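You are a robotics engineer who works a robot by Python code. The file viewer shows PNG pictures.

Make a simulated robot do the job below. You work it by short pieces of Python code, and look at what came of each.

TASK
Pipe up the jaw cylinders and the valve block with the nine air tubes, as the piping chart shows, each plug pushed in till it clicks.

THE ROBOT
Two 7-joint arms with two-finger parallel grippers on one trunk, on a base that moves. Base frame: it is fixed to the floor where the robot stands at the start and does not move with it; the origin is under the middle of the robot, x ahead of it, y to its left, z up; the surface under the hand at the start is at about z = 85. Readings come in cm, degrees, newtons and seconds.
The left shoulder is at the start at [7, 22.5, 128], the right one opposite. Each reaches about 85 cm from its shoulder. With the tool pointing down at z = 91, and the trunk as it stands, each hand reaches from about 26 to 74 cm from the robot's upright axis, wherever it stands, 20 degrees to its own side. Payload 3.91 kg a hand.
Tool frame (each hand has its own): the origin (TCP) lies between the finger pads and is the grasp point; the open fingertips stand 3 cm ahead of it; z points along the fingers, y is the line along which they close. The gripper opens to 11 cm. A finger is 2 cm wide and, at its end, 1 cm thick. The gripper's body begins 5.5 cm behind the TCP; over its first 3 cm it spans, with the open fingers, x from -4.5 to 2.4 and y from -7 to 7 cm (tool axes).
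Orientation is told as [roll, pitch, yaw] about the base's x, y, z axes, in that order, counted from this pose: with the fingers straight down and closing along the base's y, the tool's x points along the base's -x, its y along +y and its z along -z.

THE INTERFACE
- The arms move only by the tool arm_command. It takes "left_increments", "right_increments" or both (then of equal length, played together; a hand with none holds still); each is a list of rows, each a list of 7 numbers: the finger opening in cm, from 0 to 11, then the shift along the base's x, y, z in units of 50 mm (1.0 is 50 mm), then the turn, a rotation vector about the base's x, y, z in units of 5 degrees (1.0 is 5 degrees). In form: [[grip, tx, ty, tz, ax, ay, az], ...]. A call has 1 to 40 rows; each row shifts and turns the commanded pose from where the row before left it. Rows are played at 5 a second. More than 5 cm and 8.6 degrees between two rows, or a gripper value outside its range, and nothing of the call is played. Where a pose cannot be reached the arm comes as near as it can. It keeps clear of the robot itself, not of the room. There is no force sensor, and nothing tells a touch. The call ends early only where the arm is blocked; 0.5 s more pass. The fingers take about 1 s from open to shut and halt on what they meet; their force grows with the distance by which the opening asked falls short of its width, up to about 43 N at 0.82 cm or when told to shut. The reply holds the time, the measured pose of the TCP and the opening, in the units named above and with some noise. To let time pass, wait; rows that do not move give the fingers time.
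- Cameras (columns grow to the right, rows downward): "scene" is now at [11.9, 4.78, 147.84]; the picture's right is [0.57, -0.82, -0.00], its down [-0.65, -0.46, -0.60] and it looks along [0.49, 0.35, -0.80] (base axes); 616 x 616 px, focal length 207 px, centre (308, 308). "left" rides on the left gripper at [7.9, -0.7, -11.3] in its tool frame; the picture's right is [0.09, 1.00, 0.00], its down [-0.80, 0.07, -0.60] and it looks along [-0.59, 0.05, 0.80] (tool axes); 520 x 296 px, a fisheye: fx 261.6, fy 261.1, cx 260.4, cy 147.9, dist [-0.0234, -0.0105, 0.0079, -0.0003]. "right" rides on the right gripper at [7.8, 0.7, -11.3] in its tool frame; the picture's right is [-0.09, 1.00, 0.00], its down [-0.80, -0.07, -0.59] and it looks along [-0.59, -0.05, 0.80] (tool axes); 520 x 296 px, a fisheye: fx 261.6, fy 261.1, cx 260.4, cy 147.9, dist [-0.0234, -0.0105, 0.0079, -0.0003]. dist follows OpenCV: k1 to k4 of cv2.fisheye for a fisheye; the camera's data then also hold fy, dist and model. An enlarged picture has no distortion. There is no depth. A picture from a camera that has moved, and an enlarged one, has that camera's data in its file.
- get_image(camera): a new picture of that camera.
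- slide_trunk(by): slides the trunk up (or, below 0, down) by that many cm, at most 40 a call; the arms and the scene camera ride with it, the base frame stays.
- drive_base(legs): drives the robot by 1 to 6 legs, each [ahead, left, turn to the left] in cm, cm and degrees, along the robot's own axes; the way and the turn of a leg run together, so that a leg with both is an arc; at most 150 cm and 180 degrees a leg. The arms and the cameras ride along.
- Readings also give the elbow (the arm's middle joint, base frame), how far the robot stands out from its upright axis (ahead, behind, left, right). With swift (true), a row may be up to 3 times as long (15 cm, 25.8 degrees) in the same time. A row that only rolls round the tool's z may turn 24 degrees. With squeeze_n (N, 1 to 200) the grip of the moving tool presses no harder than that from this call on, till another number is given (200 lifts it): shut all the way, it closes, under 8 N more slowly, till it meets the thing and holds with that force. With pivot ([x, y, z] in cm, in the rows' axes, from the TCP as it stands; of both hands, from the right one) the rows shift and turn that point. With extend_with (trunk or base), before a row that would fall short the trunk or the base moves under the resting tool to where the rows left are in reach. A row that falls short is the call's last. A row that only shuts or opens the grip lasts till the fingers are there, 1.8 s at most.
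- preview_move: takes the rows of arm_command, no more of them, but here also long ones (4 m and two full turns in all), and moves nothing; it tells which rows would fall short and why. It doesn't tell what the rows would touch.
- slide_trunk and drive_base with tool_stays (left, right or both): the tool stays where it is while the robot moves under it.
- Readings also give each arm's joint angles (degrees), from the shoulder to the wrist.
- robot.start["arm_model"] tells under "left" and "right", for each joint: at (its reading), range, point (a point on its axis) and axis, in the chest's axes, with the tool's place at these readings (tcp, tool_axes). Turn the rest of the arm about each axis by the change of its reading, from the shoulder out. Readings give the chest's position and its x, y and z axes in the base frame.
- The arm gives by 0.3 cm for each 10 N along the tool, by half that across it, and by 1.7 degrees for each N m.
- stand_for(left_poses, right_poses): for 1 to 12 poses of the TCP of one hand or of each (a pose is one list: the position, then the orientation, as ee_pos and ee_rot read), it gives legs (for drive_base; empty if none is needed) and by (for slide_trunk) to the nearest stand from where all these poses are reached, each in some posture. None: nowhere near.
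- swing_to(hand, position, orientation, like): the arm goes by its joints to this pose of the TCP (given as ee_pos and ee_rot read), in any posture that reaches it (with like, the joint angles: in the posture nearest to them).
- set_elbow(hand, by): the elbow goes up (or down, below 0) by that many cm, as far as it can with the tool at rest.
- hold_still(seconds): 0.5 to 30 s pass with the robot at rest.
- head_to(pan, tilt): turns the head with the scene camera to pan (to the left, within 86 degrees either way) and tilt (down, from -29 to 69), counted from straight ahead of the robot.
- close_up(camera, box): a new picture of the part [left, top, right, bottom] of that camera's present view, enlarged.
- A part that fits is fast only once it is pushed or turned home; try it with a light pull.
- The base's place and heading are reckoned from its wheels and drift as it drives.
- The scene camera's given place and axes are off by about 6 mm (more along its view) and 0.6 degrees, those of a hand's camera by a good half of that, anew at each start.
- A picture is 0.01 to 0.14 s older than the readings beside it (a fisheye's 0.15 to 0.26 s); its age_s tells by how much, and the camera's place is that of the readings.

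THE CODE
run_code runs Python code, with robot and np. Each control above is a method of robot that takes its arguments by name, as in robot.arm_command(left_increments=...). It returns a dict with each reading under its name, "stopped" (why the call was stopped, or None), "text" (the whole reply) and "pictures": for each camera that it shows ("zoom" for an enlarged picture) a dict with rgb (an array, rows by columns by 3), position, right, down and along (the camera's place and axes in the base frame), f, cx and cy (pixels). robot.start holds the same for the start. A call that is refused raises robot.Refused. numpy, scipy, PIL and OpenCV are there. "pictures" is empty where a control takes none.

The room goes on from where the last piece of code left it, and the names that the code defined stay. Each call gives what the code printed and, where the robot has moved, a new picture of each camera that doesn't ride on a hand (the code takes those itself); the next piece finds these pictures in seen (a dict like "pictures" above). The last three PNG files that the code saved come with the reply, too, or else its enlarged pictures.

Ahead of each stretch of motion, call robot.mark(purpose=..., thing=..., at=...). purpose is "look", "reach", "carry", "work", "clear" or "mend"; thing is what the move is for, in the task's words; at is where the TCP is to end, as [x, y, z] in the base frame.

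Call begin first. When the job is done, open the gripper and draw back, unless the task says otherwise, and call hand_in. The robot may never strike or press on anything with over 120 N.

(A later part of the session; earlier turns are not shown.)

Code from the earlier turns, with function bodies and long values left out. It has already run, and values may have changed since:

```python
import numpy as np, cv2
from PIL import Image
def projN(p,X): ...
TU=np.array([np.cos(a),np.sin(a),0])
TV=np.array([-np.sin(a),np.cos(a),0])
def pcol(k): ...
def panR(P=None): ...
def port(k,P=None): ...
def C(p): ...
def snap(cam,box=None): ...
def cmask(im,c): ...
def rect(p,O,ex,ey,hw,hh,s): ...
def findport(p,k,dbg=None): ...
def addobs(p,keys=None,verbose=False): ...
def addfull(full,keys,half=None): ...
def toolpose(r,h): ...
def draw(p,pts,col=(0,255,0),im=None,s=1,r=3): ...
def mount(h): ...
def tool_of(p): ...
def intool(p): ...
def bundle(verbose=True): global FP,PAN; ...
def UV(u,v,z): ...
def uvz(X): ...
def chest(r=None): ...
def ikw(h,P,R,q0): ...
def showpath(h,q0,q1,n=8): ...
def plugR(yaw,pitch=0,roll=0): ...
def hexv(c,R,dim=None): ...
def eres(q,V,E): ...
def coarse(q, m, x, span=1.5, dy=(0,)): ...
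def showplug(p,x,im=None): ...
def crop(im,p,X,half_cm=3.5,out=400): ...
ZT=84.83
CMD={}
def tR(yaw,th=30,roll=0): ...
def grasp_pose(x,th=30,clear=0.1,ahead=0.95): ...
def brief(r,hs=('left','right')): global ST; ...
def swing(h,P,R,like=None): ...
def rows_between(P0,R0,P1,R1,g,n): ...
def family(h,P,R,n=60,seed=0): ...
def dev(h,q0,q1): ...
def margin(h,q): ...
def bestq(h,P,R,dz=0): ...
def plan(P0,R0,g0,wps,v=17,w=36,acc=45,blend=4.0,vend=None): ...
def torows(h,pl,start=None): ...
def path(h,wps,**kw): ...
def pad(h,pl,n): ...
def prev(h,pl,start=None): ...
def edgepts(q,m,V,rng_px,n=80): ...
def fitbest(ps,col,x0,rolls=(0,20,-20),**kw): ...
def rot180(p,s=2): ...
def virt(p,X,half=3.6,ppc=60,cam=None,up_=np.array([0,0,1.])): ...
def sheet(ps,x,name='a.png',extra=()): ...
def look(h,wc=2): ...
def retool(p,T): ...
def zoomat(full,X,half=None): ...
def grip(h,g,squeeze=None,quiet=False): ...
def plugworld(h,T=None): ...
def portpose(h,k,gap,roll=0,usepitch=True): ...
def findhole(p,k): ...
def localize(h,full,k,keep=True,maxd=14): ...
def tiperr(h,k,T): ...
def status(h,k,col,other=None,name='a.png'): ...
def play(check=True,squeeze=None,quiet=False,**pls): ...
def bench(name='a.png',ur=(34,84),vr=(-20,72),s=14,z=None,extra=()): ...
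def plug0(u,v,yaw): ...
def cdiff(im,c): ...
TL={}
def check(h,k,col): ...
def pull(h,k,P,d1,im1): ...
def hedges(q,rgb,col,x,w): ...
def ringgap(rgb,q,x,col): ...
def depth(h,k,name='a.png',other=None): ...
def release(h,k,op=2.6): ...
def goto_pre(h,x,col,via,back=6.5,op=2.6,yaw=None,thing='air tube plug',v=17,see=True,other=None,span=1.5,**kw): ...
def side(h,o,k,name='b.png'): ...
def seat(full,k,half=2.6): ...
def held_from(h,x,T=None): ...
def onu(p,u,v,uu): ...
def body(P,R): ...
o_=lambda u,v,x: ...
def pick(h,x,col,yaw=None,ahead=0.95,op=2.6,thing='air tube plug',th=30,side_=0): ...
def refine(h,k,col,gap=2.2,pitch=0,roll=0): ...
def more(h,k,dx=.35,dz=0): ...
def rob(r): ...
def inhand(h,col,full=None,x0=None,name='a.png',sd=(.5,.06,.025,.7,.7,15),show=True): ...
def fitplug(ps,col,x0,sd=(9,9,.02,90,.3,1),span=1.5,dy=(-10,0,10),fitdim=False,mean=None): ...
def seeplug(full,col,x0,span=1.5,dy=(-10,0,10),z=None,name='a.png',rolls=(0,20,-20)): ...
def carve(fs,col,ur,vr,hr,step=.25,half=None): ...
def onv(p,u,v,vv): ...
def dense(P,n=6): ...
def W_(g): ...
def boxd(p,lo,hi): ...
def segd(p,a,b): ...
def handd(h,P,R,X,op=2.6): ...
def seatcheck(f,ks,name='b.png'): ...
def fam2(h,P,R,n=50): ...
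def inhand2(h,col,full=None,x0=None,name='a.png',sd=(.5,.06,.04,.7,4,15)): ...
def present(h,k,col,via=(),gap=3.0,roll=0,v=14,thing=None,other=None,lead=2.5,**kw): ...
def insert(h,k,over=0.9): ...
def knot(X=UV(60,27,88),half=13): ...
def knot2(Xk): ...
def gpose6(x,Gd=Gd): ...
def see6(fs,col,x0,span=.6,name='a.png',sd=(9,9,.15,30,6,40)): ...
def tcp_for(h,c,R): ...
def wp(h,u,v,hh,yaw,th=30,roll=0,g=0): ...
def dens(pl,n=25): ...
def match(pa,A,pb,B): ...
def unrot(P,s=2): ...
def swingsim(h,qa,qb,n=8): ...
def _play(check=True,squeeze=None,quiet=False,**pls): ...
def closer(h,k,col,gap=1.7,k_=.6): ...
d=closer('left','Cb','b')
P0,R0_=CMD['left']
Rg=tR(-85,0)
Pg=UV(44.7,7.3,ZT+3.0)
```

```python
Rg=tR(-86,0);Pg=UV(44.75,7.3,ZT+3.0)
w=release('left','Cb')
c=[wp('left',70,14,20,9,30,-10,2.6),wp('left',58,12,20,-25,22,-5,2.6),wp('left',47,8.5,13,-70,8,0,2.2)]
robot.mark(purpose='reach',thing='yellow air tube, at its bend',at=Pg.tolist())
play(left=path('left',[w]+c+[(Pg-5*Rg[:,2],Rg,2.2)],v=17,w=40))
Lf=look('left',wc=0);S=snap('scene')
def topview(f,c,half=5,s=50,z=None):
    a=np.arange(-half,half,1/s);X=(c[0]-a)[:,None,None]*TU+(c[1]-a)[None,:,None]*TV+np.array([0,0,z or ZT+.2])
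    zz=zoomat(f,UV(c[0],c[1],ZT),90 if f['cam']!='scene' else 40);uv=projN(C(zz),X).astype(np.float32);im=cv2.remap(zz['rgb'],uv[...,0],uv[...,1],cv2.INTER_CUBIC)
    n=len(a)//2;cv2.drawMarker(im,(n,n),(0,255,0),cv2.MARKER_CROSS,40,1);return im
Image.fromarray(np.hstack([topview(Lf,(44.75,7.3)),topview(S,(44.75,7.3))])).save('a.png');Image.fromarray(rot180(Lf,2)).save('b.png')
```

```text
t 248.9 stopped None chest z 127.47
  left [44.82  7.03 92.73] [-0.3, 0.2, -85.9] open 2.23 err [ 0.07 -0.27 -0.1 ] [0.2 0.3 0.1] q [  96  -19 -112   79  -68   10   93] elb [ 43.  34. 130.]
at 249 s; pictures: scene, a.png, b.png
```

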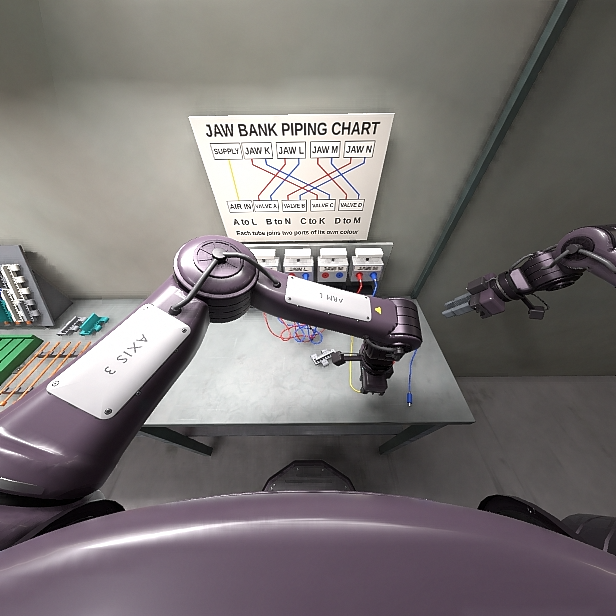

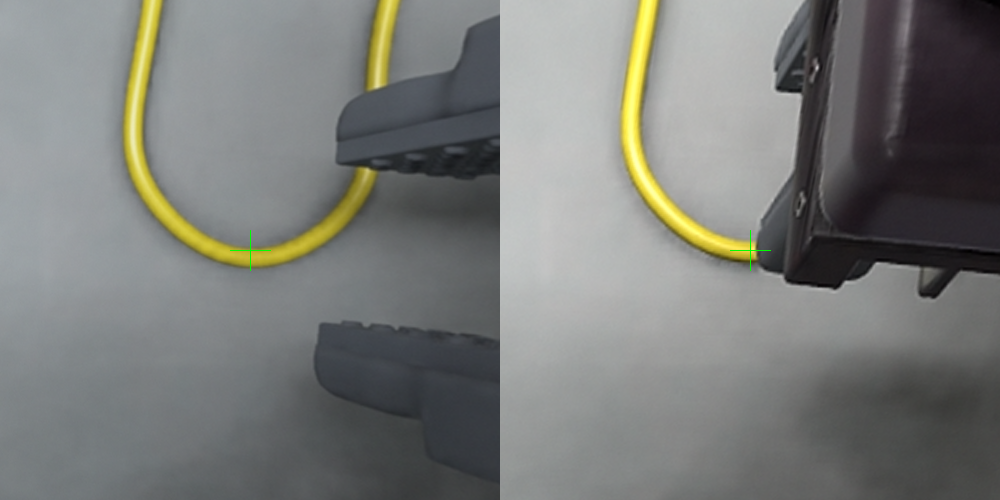

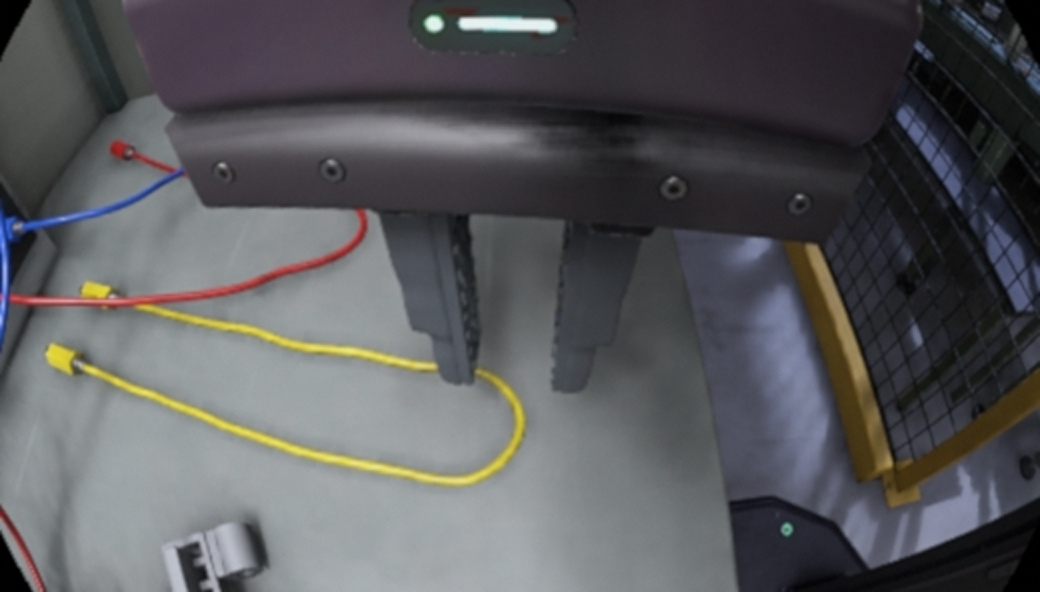

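```python
Rg=tR(-84,0);Pg=UV(44.7,7.35,ZT+3.03)
robot.mark(purpose='reach',thing='yellow air tube, at its bend',at=Pg.tolist())
play(left=path('left',[(Pg,Rg,2.2)],v=8,vend=(2.5,.8)))
r=grip('left',0.1)
Lf=look('left',wc=0);t,R=Lf['tool'];c=t+2.6*R[:,2]
Image.fromarray(np.hstack([cv2.resize(virt(zoomat(Lf,c,60),c,3.5,80)['rgb'],(592,592)),rot180(Lf)])).save('a.png')
```

```text
t 250.1 stopped None chest z 127.33
  left [44.73  7.56 88.  ] [0.1, 0.1, -83.9] open 2.21 err [0.03 0.21 0.14] [ 0.1 -0.1  0.1] q [  90  -20 -116   75  -64    7   93] elb [ 43.  33. 127.]
t 251.2 stopped None chest z 127.3
  left [44.9   7.24 88.05] [0.0, 0.1, -83.9] open 0.27 err [ 0.2  -0.11  0.19] [0.1 0.  0.1] q [  90  -20 -116   74  -64    7   92] elb [ 43.  33. 127.]
at 251 s; pictures: scene, a.png
```

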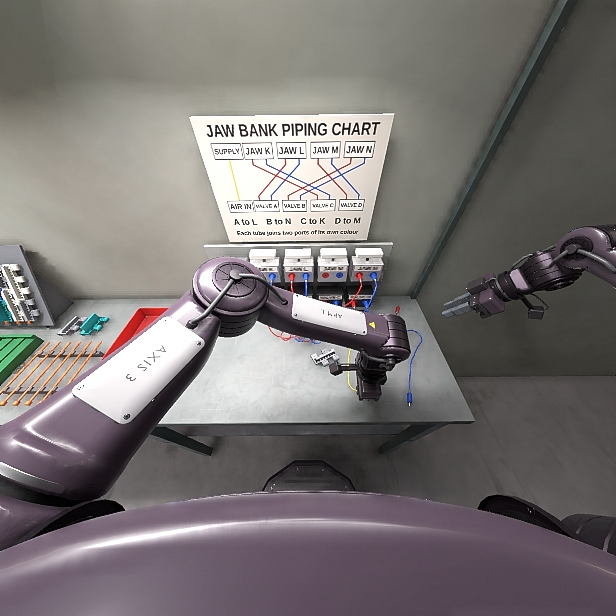

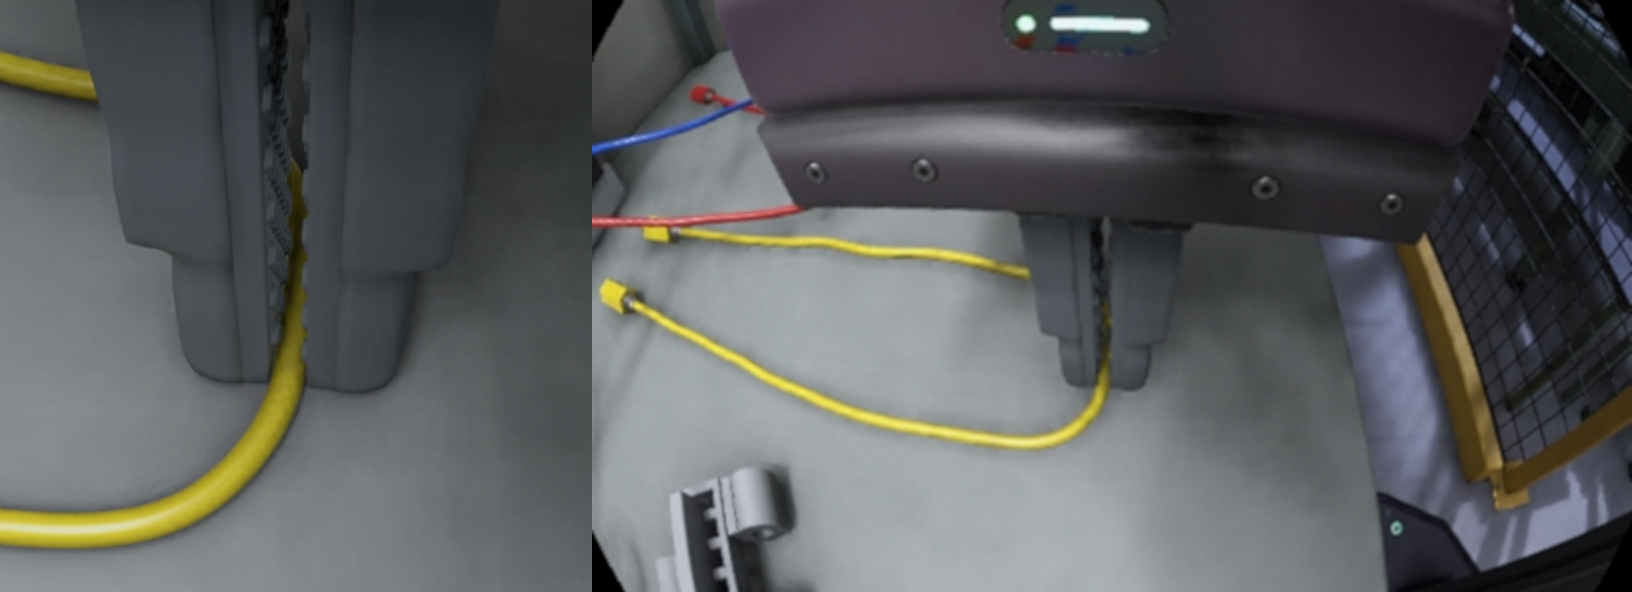

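```python
def ytip(u,v,hh,yaw=-84,g=0.1):return (UV(u,v,ZT+3+hh),tR(yaw,0),g)
wps=[ytip(40.5,7.6,4),ytip(40,9,15),ytip(41,12,26)]
rest=[ytip(42,35,27,-80),ytip(50,53,26,-76),ytip(58,55,22,-75)]
print(prev('left',path('left',wps+rest,v=14)))
robot.mark(purpose='carry',thing='yellow air tube, out from under the tubes of valve D',at=UV(42,55,ZT+3).tolist())
play(left=path('left',wps,v=12))
Lf=look('left',wc=0);S=snap('scene');Rf=look('right');Xk=UV(48,9,ZT+12)
va=virt(zoomat(S,Xk,90),Xk,20,20);vb=virt(zoomat(Rf,Xk,140),Xk,20,20)
Image.fromarray(np.hstack([va['rgb'],vb['rgb']])).save('b.png');Image.fromarray(rot180(Lf,2)).save('a.png')
```

```text
('every row is in reach', 31)
t 254.2 stopped None chest z 127.51
  left [ 41.06  12.11 113.61] [0.0, 0.1, -83.9] open 0.26 err [ 0.06  0.11 -0.22] [0.1 0.  0.1] q [129  -4 -99 103 -68  35 107] elb [ 39.  42. 146.]
at 255 s; pictures: scene, b.png, a.png
```

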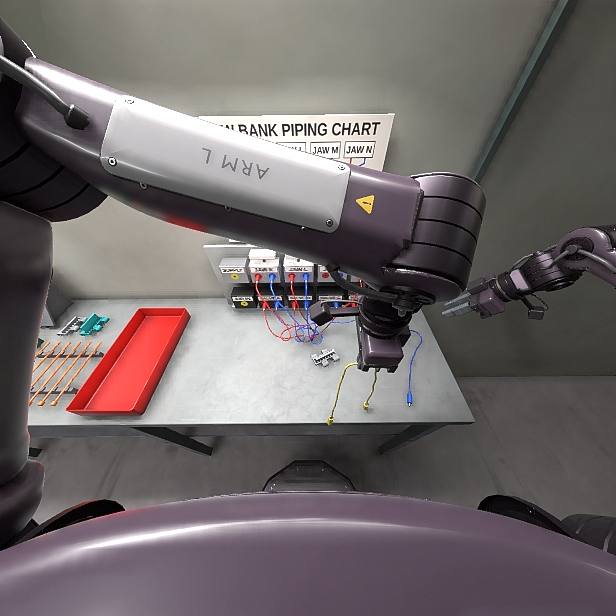

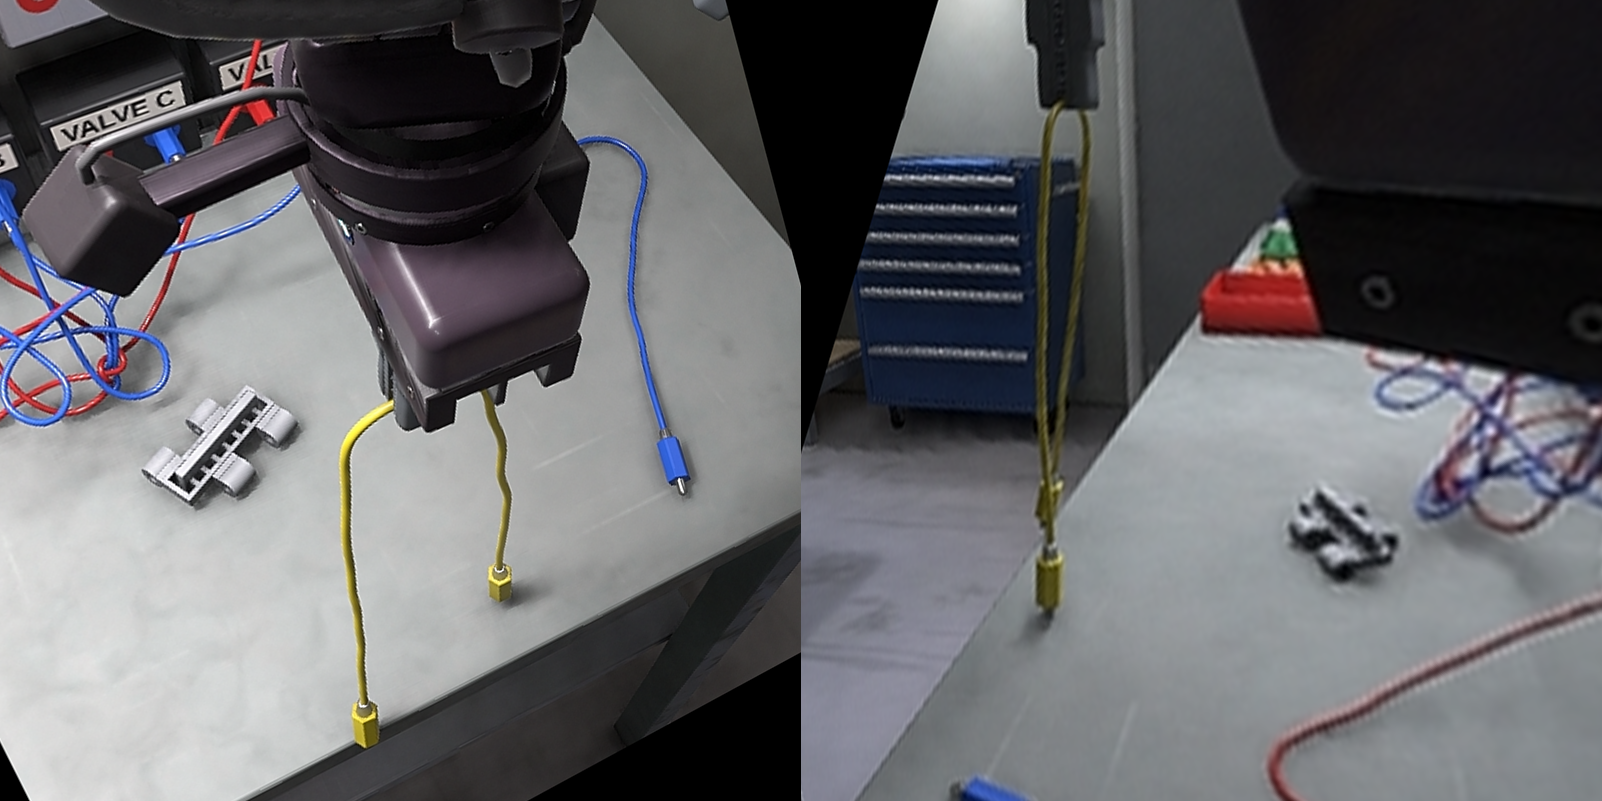

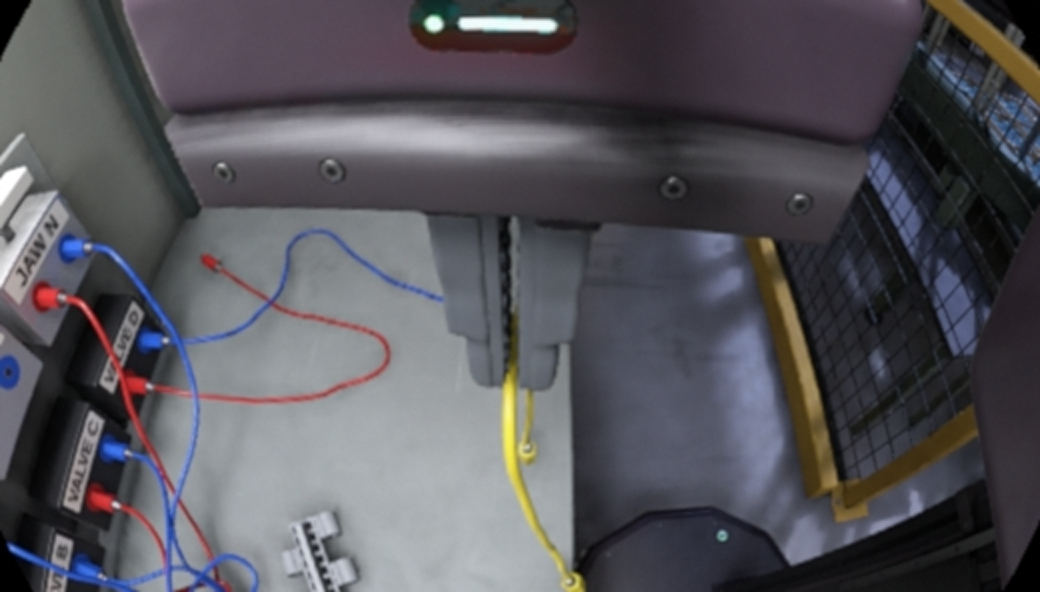

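```python
xb4=seeplug(S,'b',plug0(42.6,-6.5,173),name=None)
Pg4,Rg4=grasp_pose(xb4)
wl=[ytip(44,36,28,-82),ytip(54,53,28,-80),ytip(66.5,55.5,26.5,-80)]
wl2=[ytip(65,55.5,23.5,-80),ytip(54,55.5,17,-80),ytip(45,55.5,7,-80),ytip(42.3,55.5,.5,-80)]
pll=path('left',wl,v=14,acc=25)
plr=path('right',[(UV(54,-14,ZT+18),tR(120),2.6),(Pg4-9.5*Rg4[:,2],Rg4,2.6),(Pg4-6.5*Rg4[:,2],Rg4,2.6)],v=14,w=32)
print(prev('left',pll+plan(*pll[-1],wl2,v=12)),prev('right',plr+plan(*plr[-1],[(Pg4,Rg4,2.6)])),len(pll),len(plr))
```

```text
plug [42.49 -6.43 85.44] [171.6   -0.01  -2.62] [69] 0.006
('every row is in reach', 40) ('every row is in reach', 23) 23 19
at 255 s; pictures: scene, 1274_zoom.png
```

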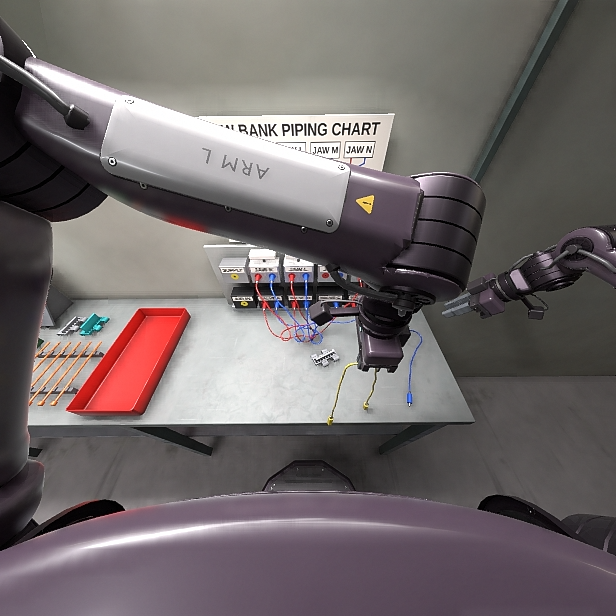

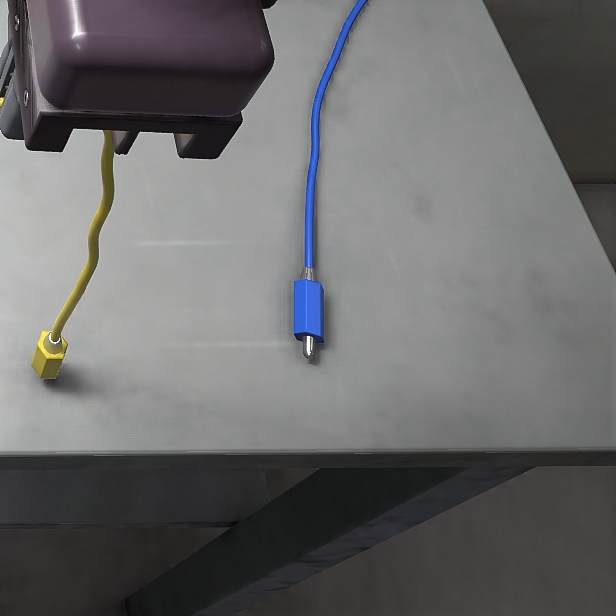

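```python
robot.mark(purpose='carry',thing='yellow air tube to the free bench by AIR IN; right hand to the blue plug from valve D',at=UV(42.3,55.5,ZT+3.5).tolist())
play(left=pll,right=[(*CMD['right'],2.6)]*3+plr)
S=snap('scene');Xk=UV(62,55,ZT+12)
va=virt(zoomat(S,Xk,90),Xk,20,20);Lf=look('left',wc=0)
Image.fromarray(np.hstack([cv2.resize(va['rgb'],(592,592)),rot180(Lf)])).save('b.png')
xb4=seeplug(look('right'),'b',xb4)
```

```text
t 260.2 stopped None chest z 127.33
  left [ 66.83  55.6  113.67] [-0.4, 0.2, -80.1] open 0.24 err [ 0.33  0.1  -0.66] [ 0.1  0.4 -0.1] q [ 130   31 -142   72  -74   41   31] elb [ 37.  60. 143.]
  right [46.94 -7.77 93.82] [-0.2, -30.2, 171.5] open 2.6 err [-0.13  0.19  0.16] [ 0.2  0.2 -0.2] q [ 107   50 -134   93  -76   34  -37] elb [ 35. -21. 132.]
plug [42.24 -6.41 85.44] [171.38   0.17  -0.06] [66] 0.004
at 261 s; pictures: scene, b.png, a.png
```

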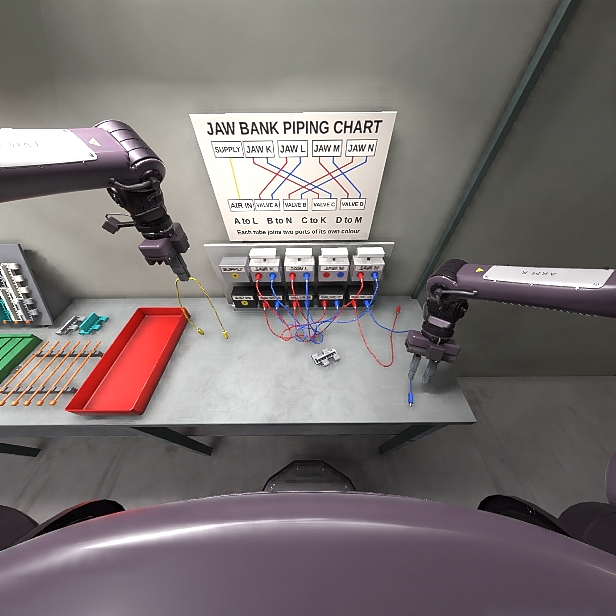

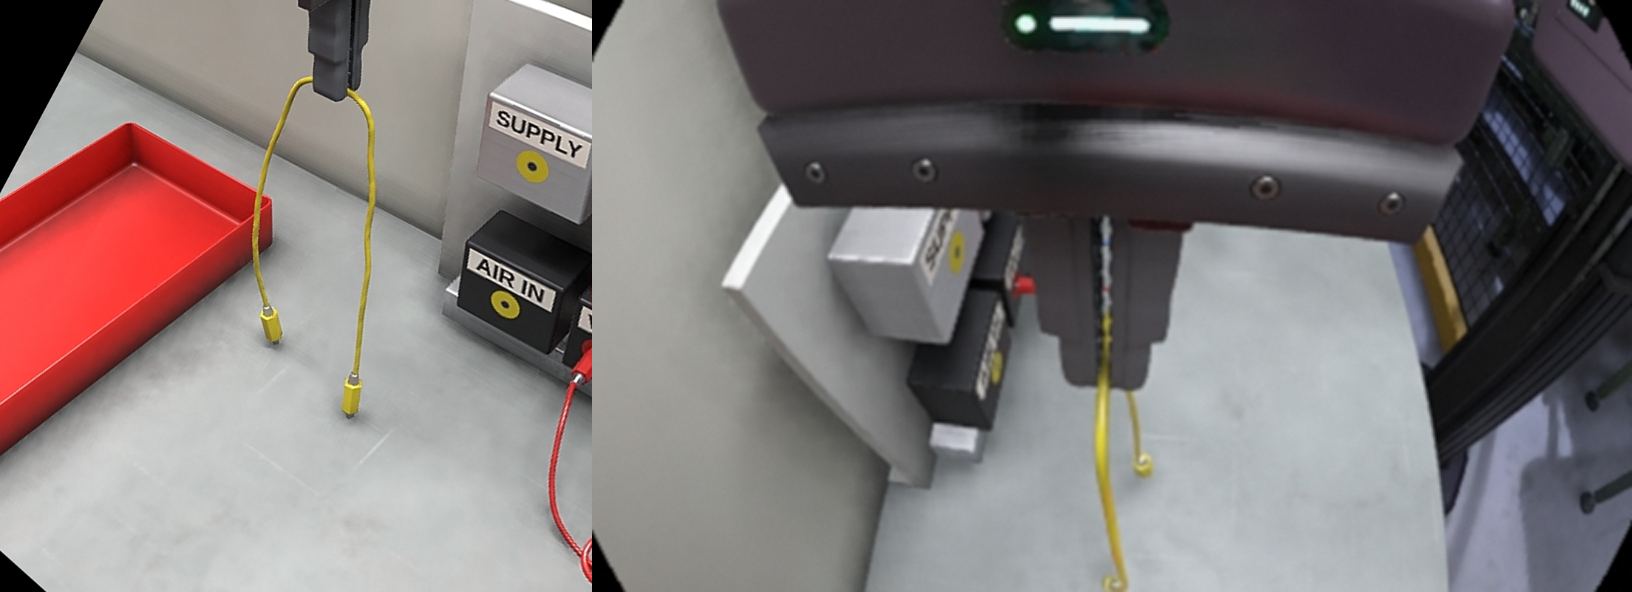

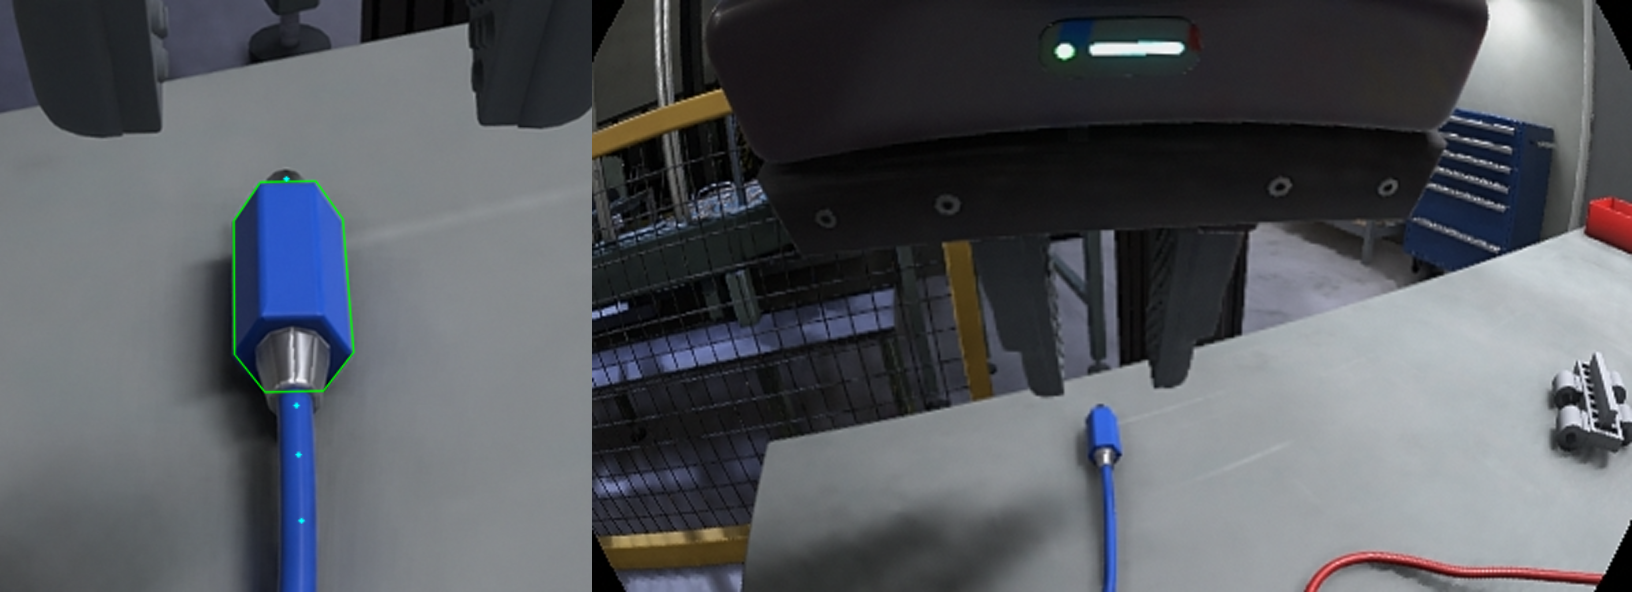

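```python
wl2=[ytip(61,55.8,26,-80),ytip(52,55.8,20,-80),ytip(44,55.8,10,-80),ytip(40.8,55.8,.6,-80)]
robot.mark(purpose='carry',thing='yellow air tube, laid down by AIR IN',at=wl2[-1][0].tolist())
play(left=path('left',wl2,v=13,vend=(4,1.5)))
S=bench('b.png')
```

```text
t 265.5 stopped None chest z 127.76
  left [40.74 55.79 88.29] [-0.4, -0.3, -79.9] open 0.25 err [-0.06 -0.01 -0.14] [-0.4  0.3  0.1] q [  96   79 -126  124  -64  -15   41] elb [ 23.  75. 127.]
at 266 s; pictures: scene, b.png
```

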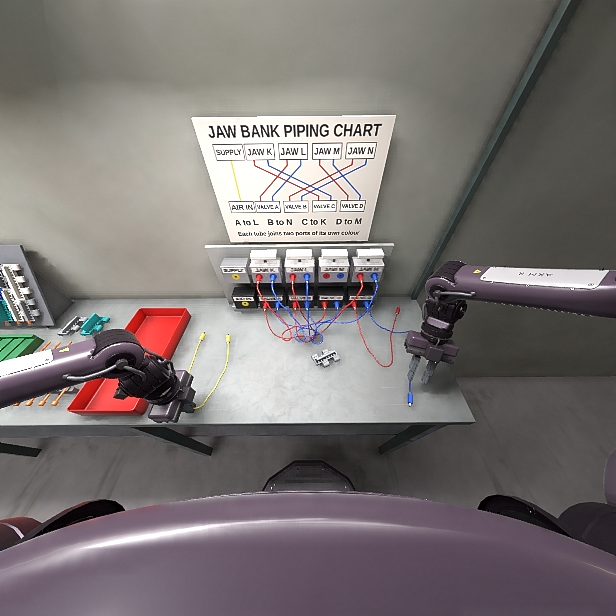

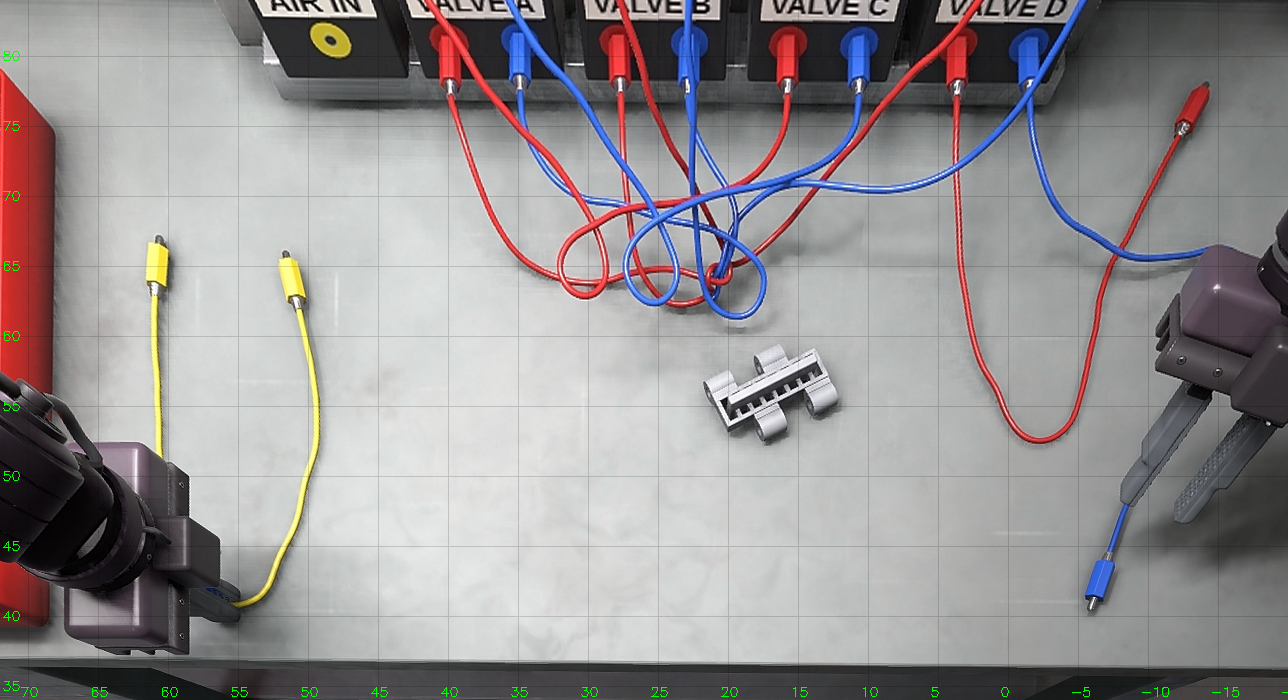

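```python
xy1=seeplug(S,'y',plug0(64,51.3,24),name=None)
P0,R0_=CMD['left'];Pg,Rg=grasp_pose(xy1)
via=[(P0+[0,0,5],R0_,2.2),(UV(50,53,ZT+13),tR(-25,15),2.6)]
t,n=prev('left',plan(P0,R0_,2.2,via+[(Pg-9.5*Rg[:,2],Rg,2.6),(Pg,Rg,2.6)]));print(t)
if t.startswith('every'):
    robot.mark(purpose='clear',thing='yellow air tube',at=via[0][0].tolist());grip('left',2.2,quiet=True)
    xy1=goto_pre('left',xy1,'y',via,thing='plug of the yellow air tube',w=42)
    xh=pick('right',xb4,'b',thing='second plug of the blue air tube from valve D')
```

```text
plug [63.83 51.06 85.44] [ 22.99   0.05 -47.45] [69] 0.012
every row is in reach
t 270.2 stopped None chest z 128.01
  left [59.21 49.87 93.43] [-0.3, -29.9, 23.3] open 2.56 err [ 0.09 -0.11 -0.23] [-0.3 -0.   0.2] q [  91   60 -113  114  -54  -35  150] elb [ 33.  71. 127.]
plug [64.07 51.08 85.44] [ 21.59   0.27 -58.38] [66] 0.013
at grasp [-0.07  0.21  0.12] [  96.   52. -131.   95.  -70.   27.  -34.]
plug [42.22 -6.3  85.44] [170.57   0.14  -0.56] [61] 0.006
before closing [-0.09  0.09 -0.16] [-0.77  0.   -0.43]
t 272.3 stopped None chest z 127.86
  right [43.74 -6.64 88.16] [-0.2, -30.2, 171.4] open 1.22 err [-0.    0.28  0.13] [ 0.2  0.2 -0.1] q [  97   52 -131   95  -70   27  -34] elb [ 35. -22. 129.]
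in hand [-0.08 -0.02 -0.16] [-0.   0.9  2.1] 35 of 40
at 272 s; pictures: scene, a.png, c.png
```

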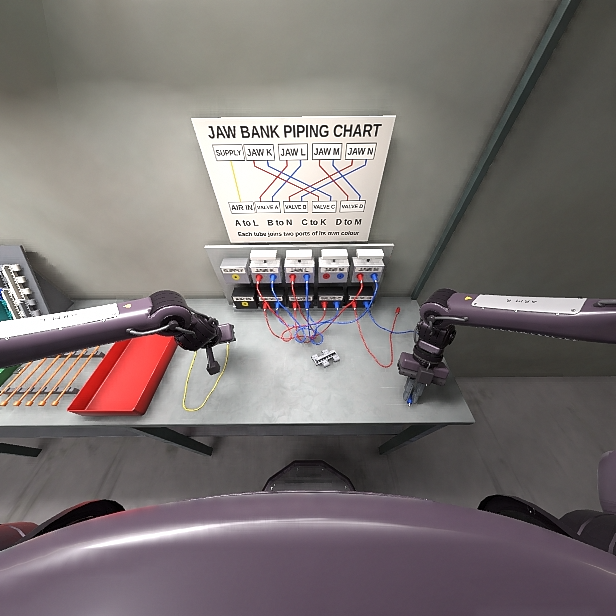

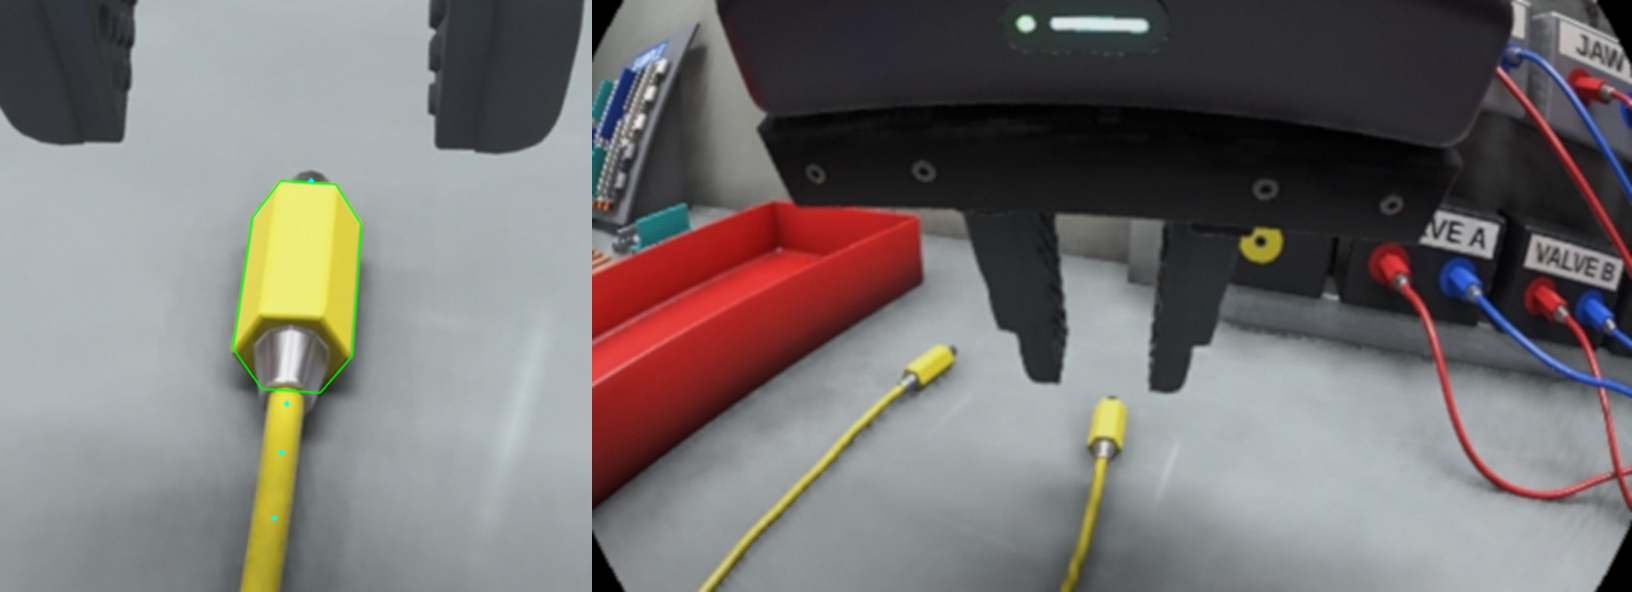

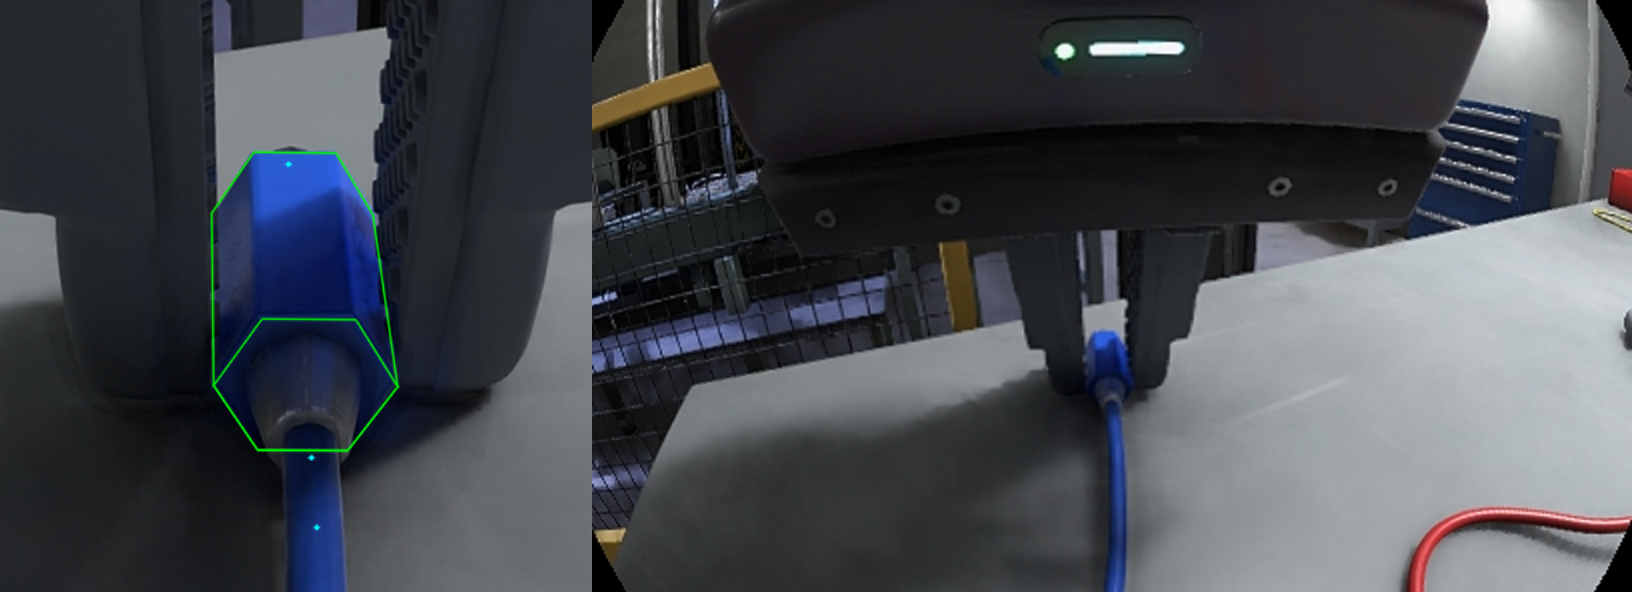

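```python
xy1[5]=0
xh=pick('left',xy1,'y',thing='plug of the yellow air tube')
viar=[wp('right',43,-5,8,160),wp('right',47,3,18,105),wp('right',56,10,22,50),wp('right',64,11.8,21.5,14)]
P,R=portpose('right','Mb',2.6,0,False);P2,_=portpose('right','Mb',-.9,0,False)
t,n=prev('right',path('right',viar+[(P-2*panR()[:,0],R,0),(P,R,0),(P2,R,0)],v=15));print(t,n)
Pl,Rl=portpose('left','AIR',2.6,0,False);P2l,_=portpose('left','AIR',-.9,0,False)
vial=[wp('left',64.5,50,5.5,18)]
t2,n=prev('left',path('left',vial+[(Pl-2.5*panR()[:,0],Rl,0),(Pl,Rl,0),(P2l,Rl,0)],v=10));print(t2,n)
```

```text
at grasp [-0.2  -0.03  0.09] [  84.   55. -115.  102.  -42.  -34.  140.]
plug [63.95 51.01 85.44] [21.54  0.39 -0.49] [68] 0.008
before closing [ 0.06 -0.05 -0.13] [-0.16  0.25 -0.43]
t 274.5 stopped None chest z 128.33
  left [62.47 50.75 87.99] [0.0, -30.1, 21.6] open 1.23 err [-0.05 -0.01 -0.04] [ 0.  -0.1  0. ] q [  84   55 -115  101  -42  -34  140] elb [ 34.  69. 126.]
in hand [ 0.02  0.01 -0.12] [-0.   1.1  1.5] 41 of 41
every row is in reach 29
every row is in reach 10
at 275 s; pictures: scene, c.png
```

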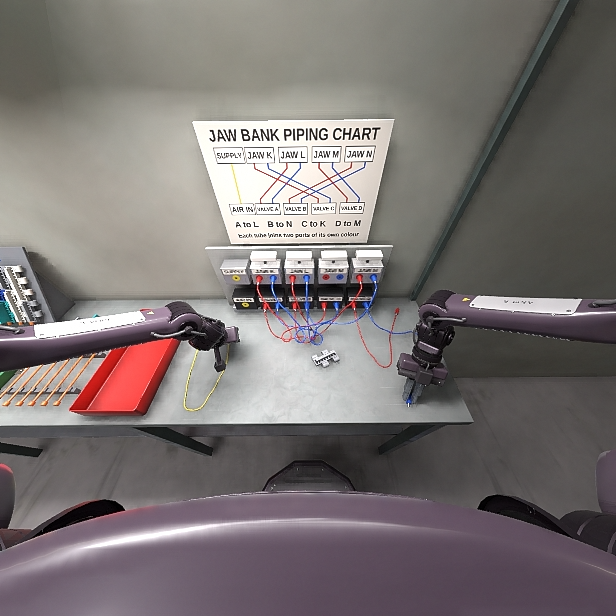

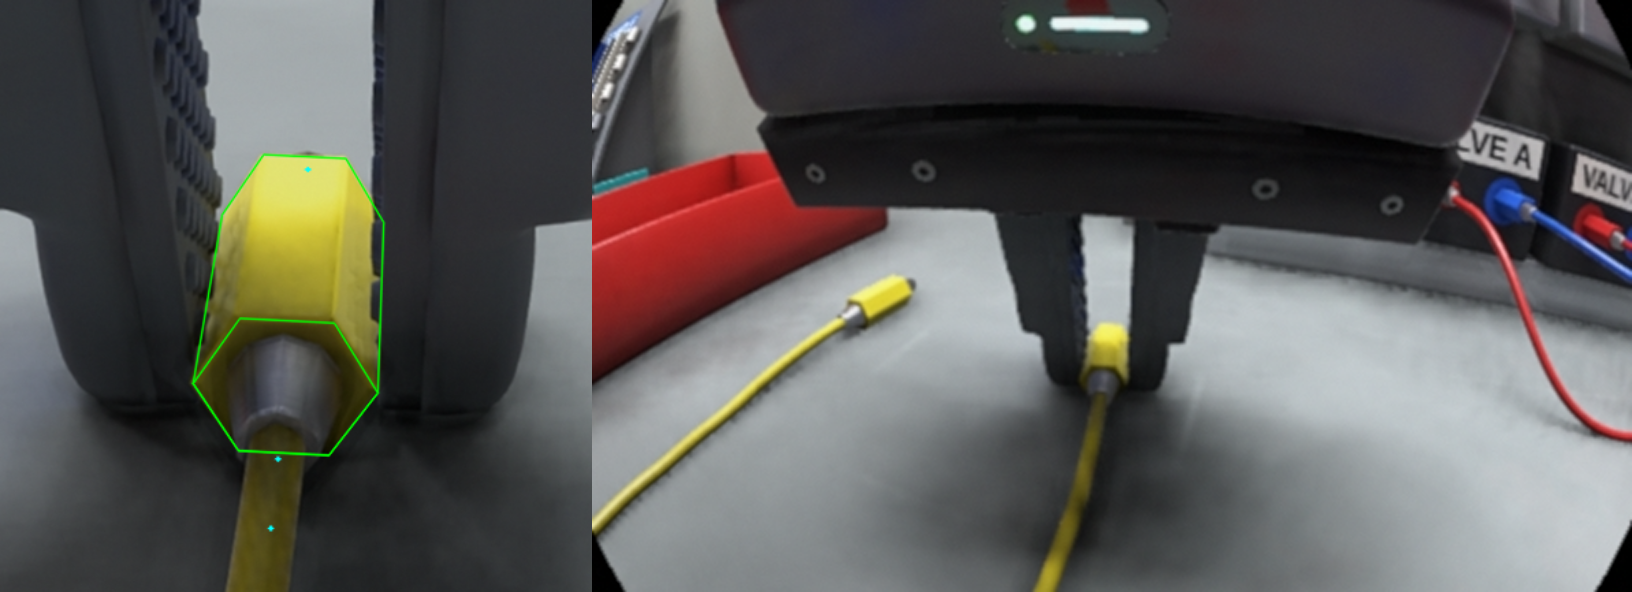

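```python
pll=path('left',vial+[(Pl-2.5*panR()[:,0],Rl,0),(Pl,Rl,0)],v=9)
xn=present('right','Mb','b',via=viar,v=15,lead=2,gap=2.6,other=dict(left=pll),thing='blue air tube plug to jaw M; yellow plug to AIR IN')
import shutil;shutil.copy('a.png','b.png')
xn=check('left','AIR','y')
```

```text
t 280.5 stopped None chest z 127.75
  right [ 69.99  11.93 106.78] [-0.3, -30.0, 9.7] open 1.22 err [-0.09  0.11  0.12] [-0.3  0.1  0. ] q [ 106   29 -107   92  -67  -14  152] elb [ 42. -12. 135.]
  left [70.48 46.11 93.3 ] [-0.1, -30.1, 9.6] open 1.23 err [ 0.19  0.04 -0.32] [-0.1 -0.   0. ] q [  91   45 -112   90  -46  -20  131] elb [ 39.  66. 128.]
in hand [-0.12 -0.01 -0.17] [ 0.4  1.  -1.7] 35 of 38
ports ['Cr', 'Lb', 'Mr', 'Mb', 'Nr', 'Nb'] shift [0.03 0.14 0.03] [-0.01 -0.02  0.  ] res 0.3
tip-port [-1.59  0.15  0.14] angles [-0.01  0.83]
in hand [ 0.01  0.01 -0.12] [-0.1  1.6  0.8] 40 of 40
ports ['AIR', 'Ar', 'Ab'] shift [ 0.03  0.03 -0.17] [0.03 0.03 0.03] res 0.2
tip-port [-1.46  0.01 -0.32] angles [0.01 1.14]
at 280 s; pictures: scene, b.png, a.png
```

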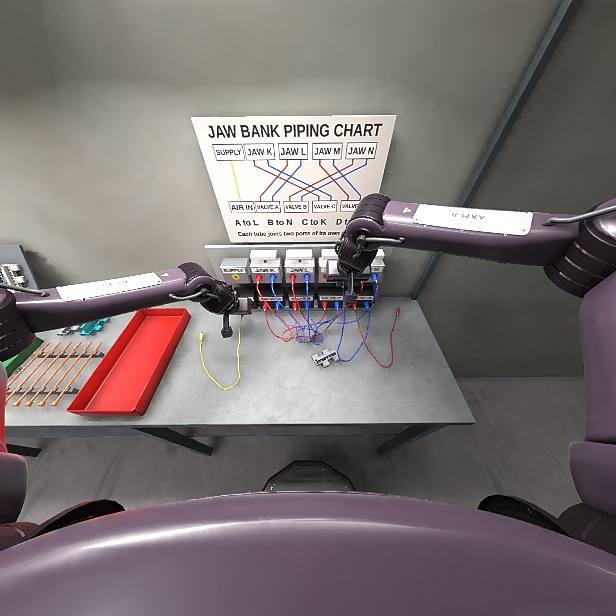

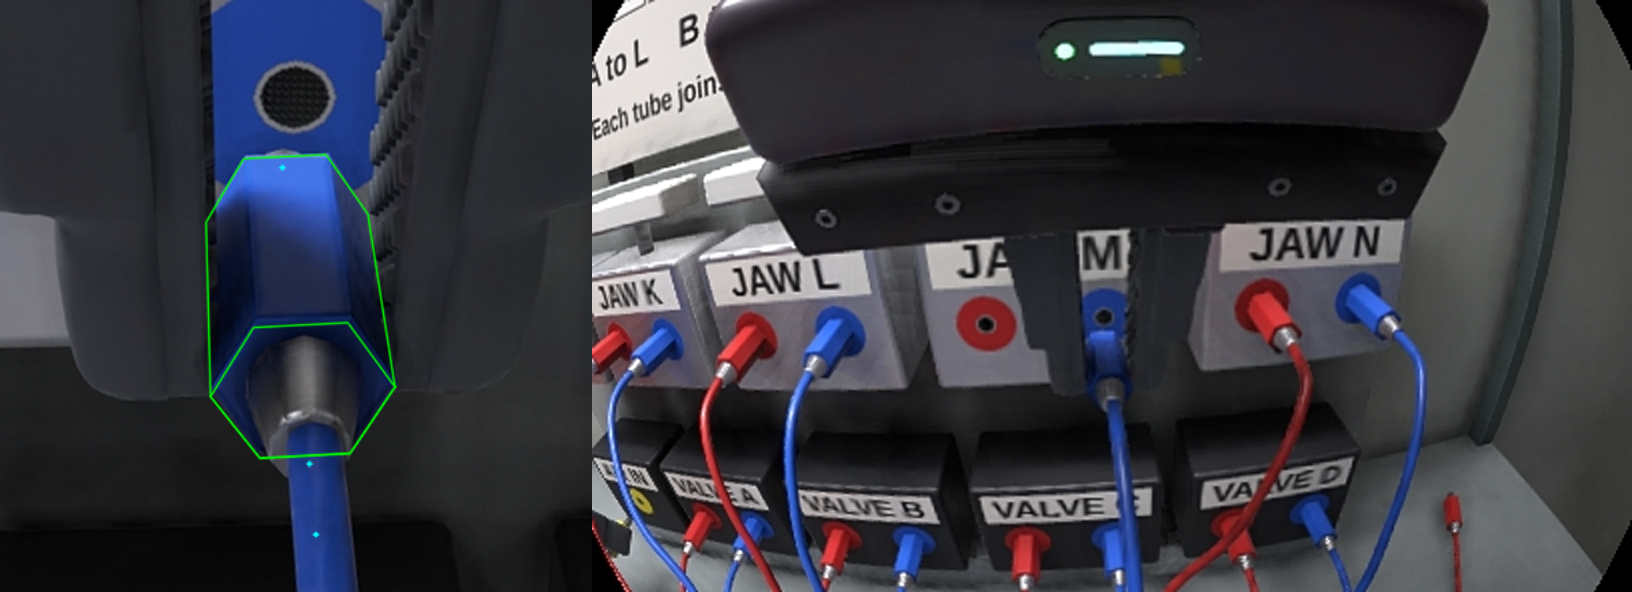

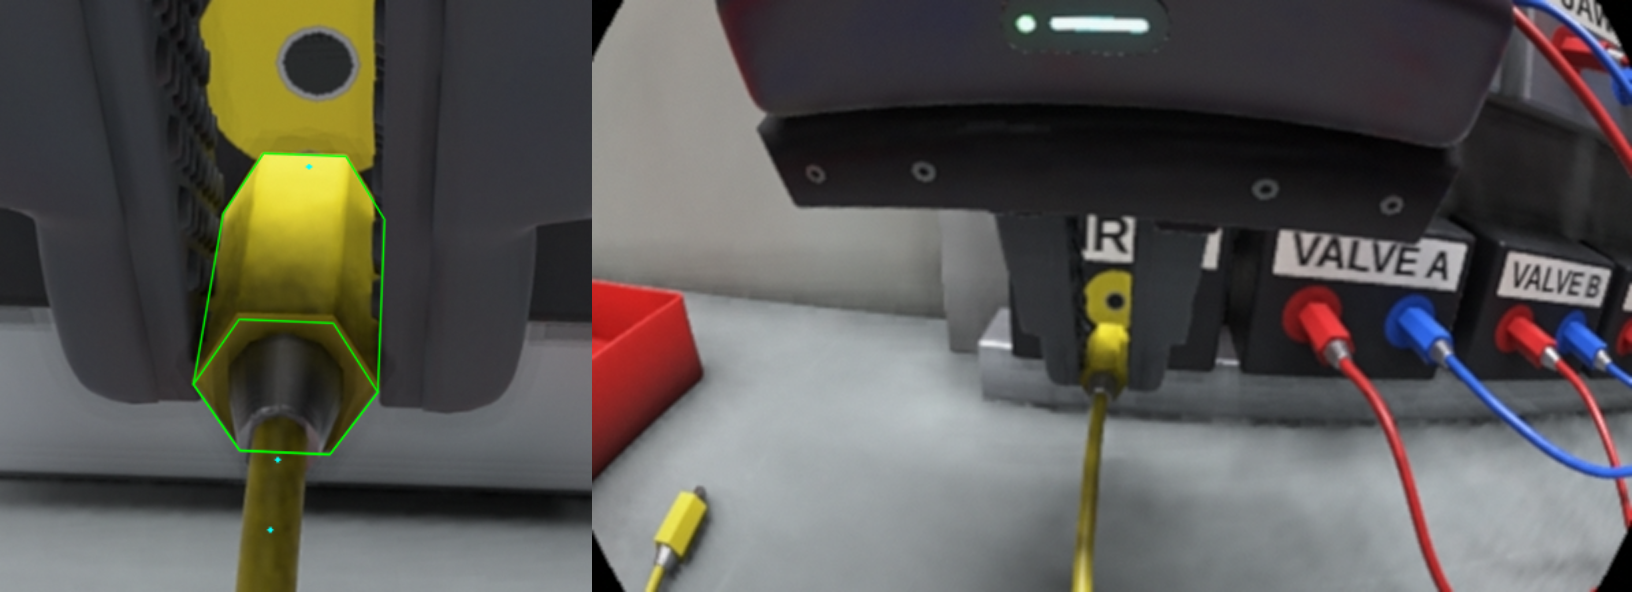

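```python
ok=insert('right','Mb');shutil.copy('a.png','b.png')
xn=check('left','AIR','y')
```

```text
ports ['Lb', 'Mr', 'Nr', 'Nb'] shift [-0.15  0.01 -0.08] [ 0.01  0.02 -0.01] res 0.1
tip-port [ 1.23 -0.03 -0.09] angles [-0.18  0.13] give [ 0.7  -0.16 -0.07] ring gap px, slip px (np.float64(46.3), np.float64(1.5))
ports ['Lb', 'Mr', 'Nr', 'Nb'] shift [0.  0.1 0. ] [-0.04 -0.01  0.03] res 0.3
tip-port [ 1.23 -0.03 -0.07] angles [-0.29  1.07] give [-0.3  -0.15 -0.02] ring gap px, slip px (np.float64(47.2), np.float64(1.0))
HOLDS
in hand [ 0.01  0.01 -0.12] [-0.1  1.7  0.8] 40 of 40
ports ['AIR', 'Ar', 'Ab'] shift [ 0.14 -0.03 -0.2 ] [0.03 0.02 0.04] res 0.4
tip-port [-1.3  0.  -0.4] angles [-0.03  1.09]
at 283 s; pictures: scene, b.png, a.png
```

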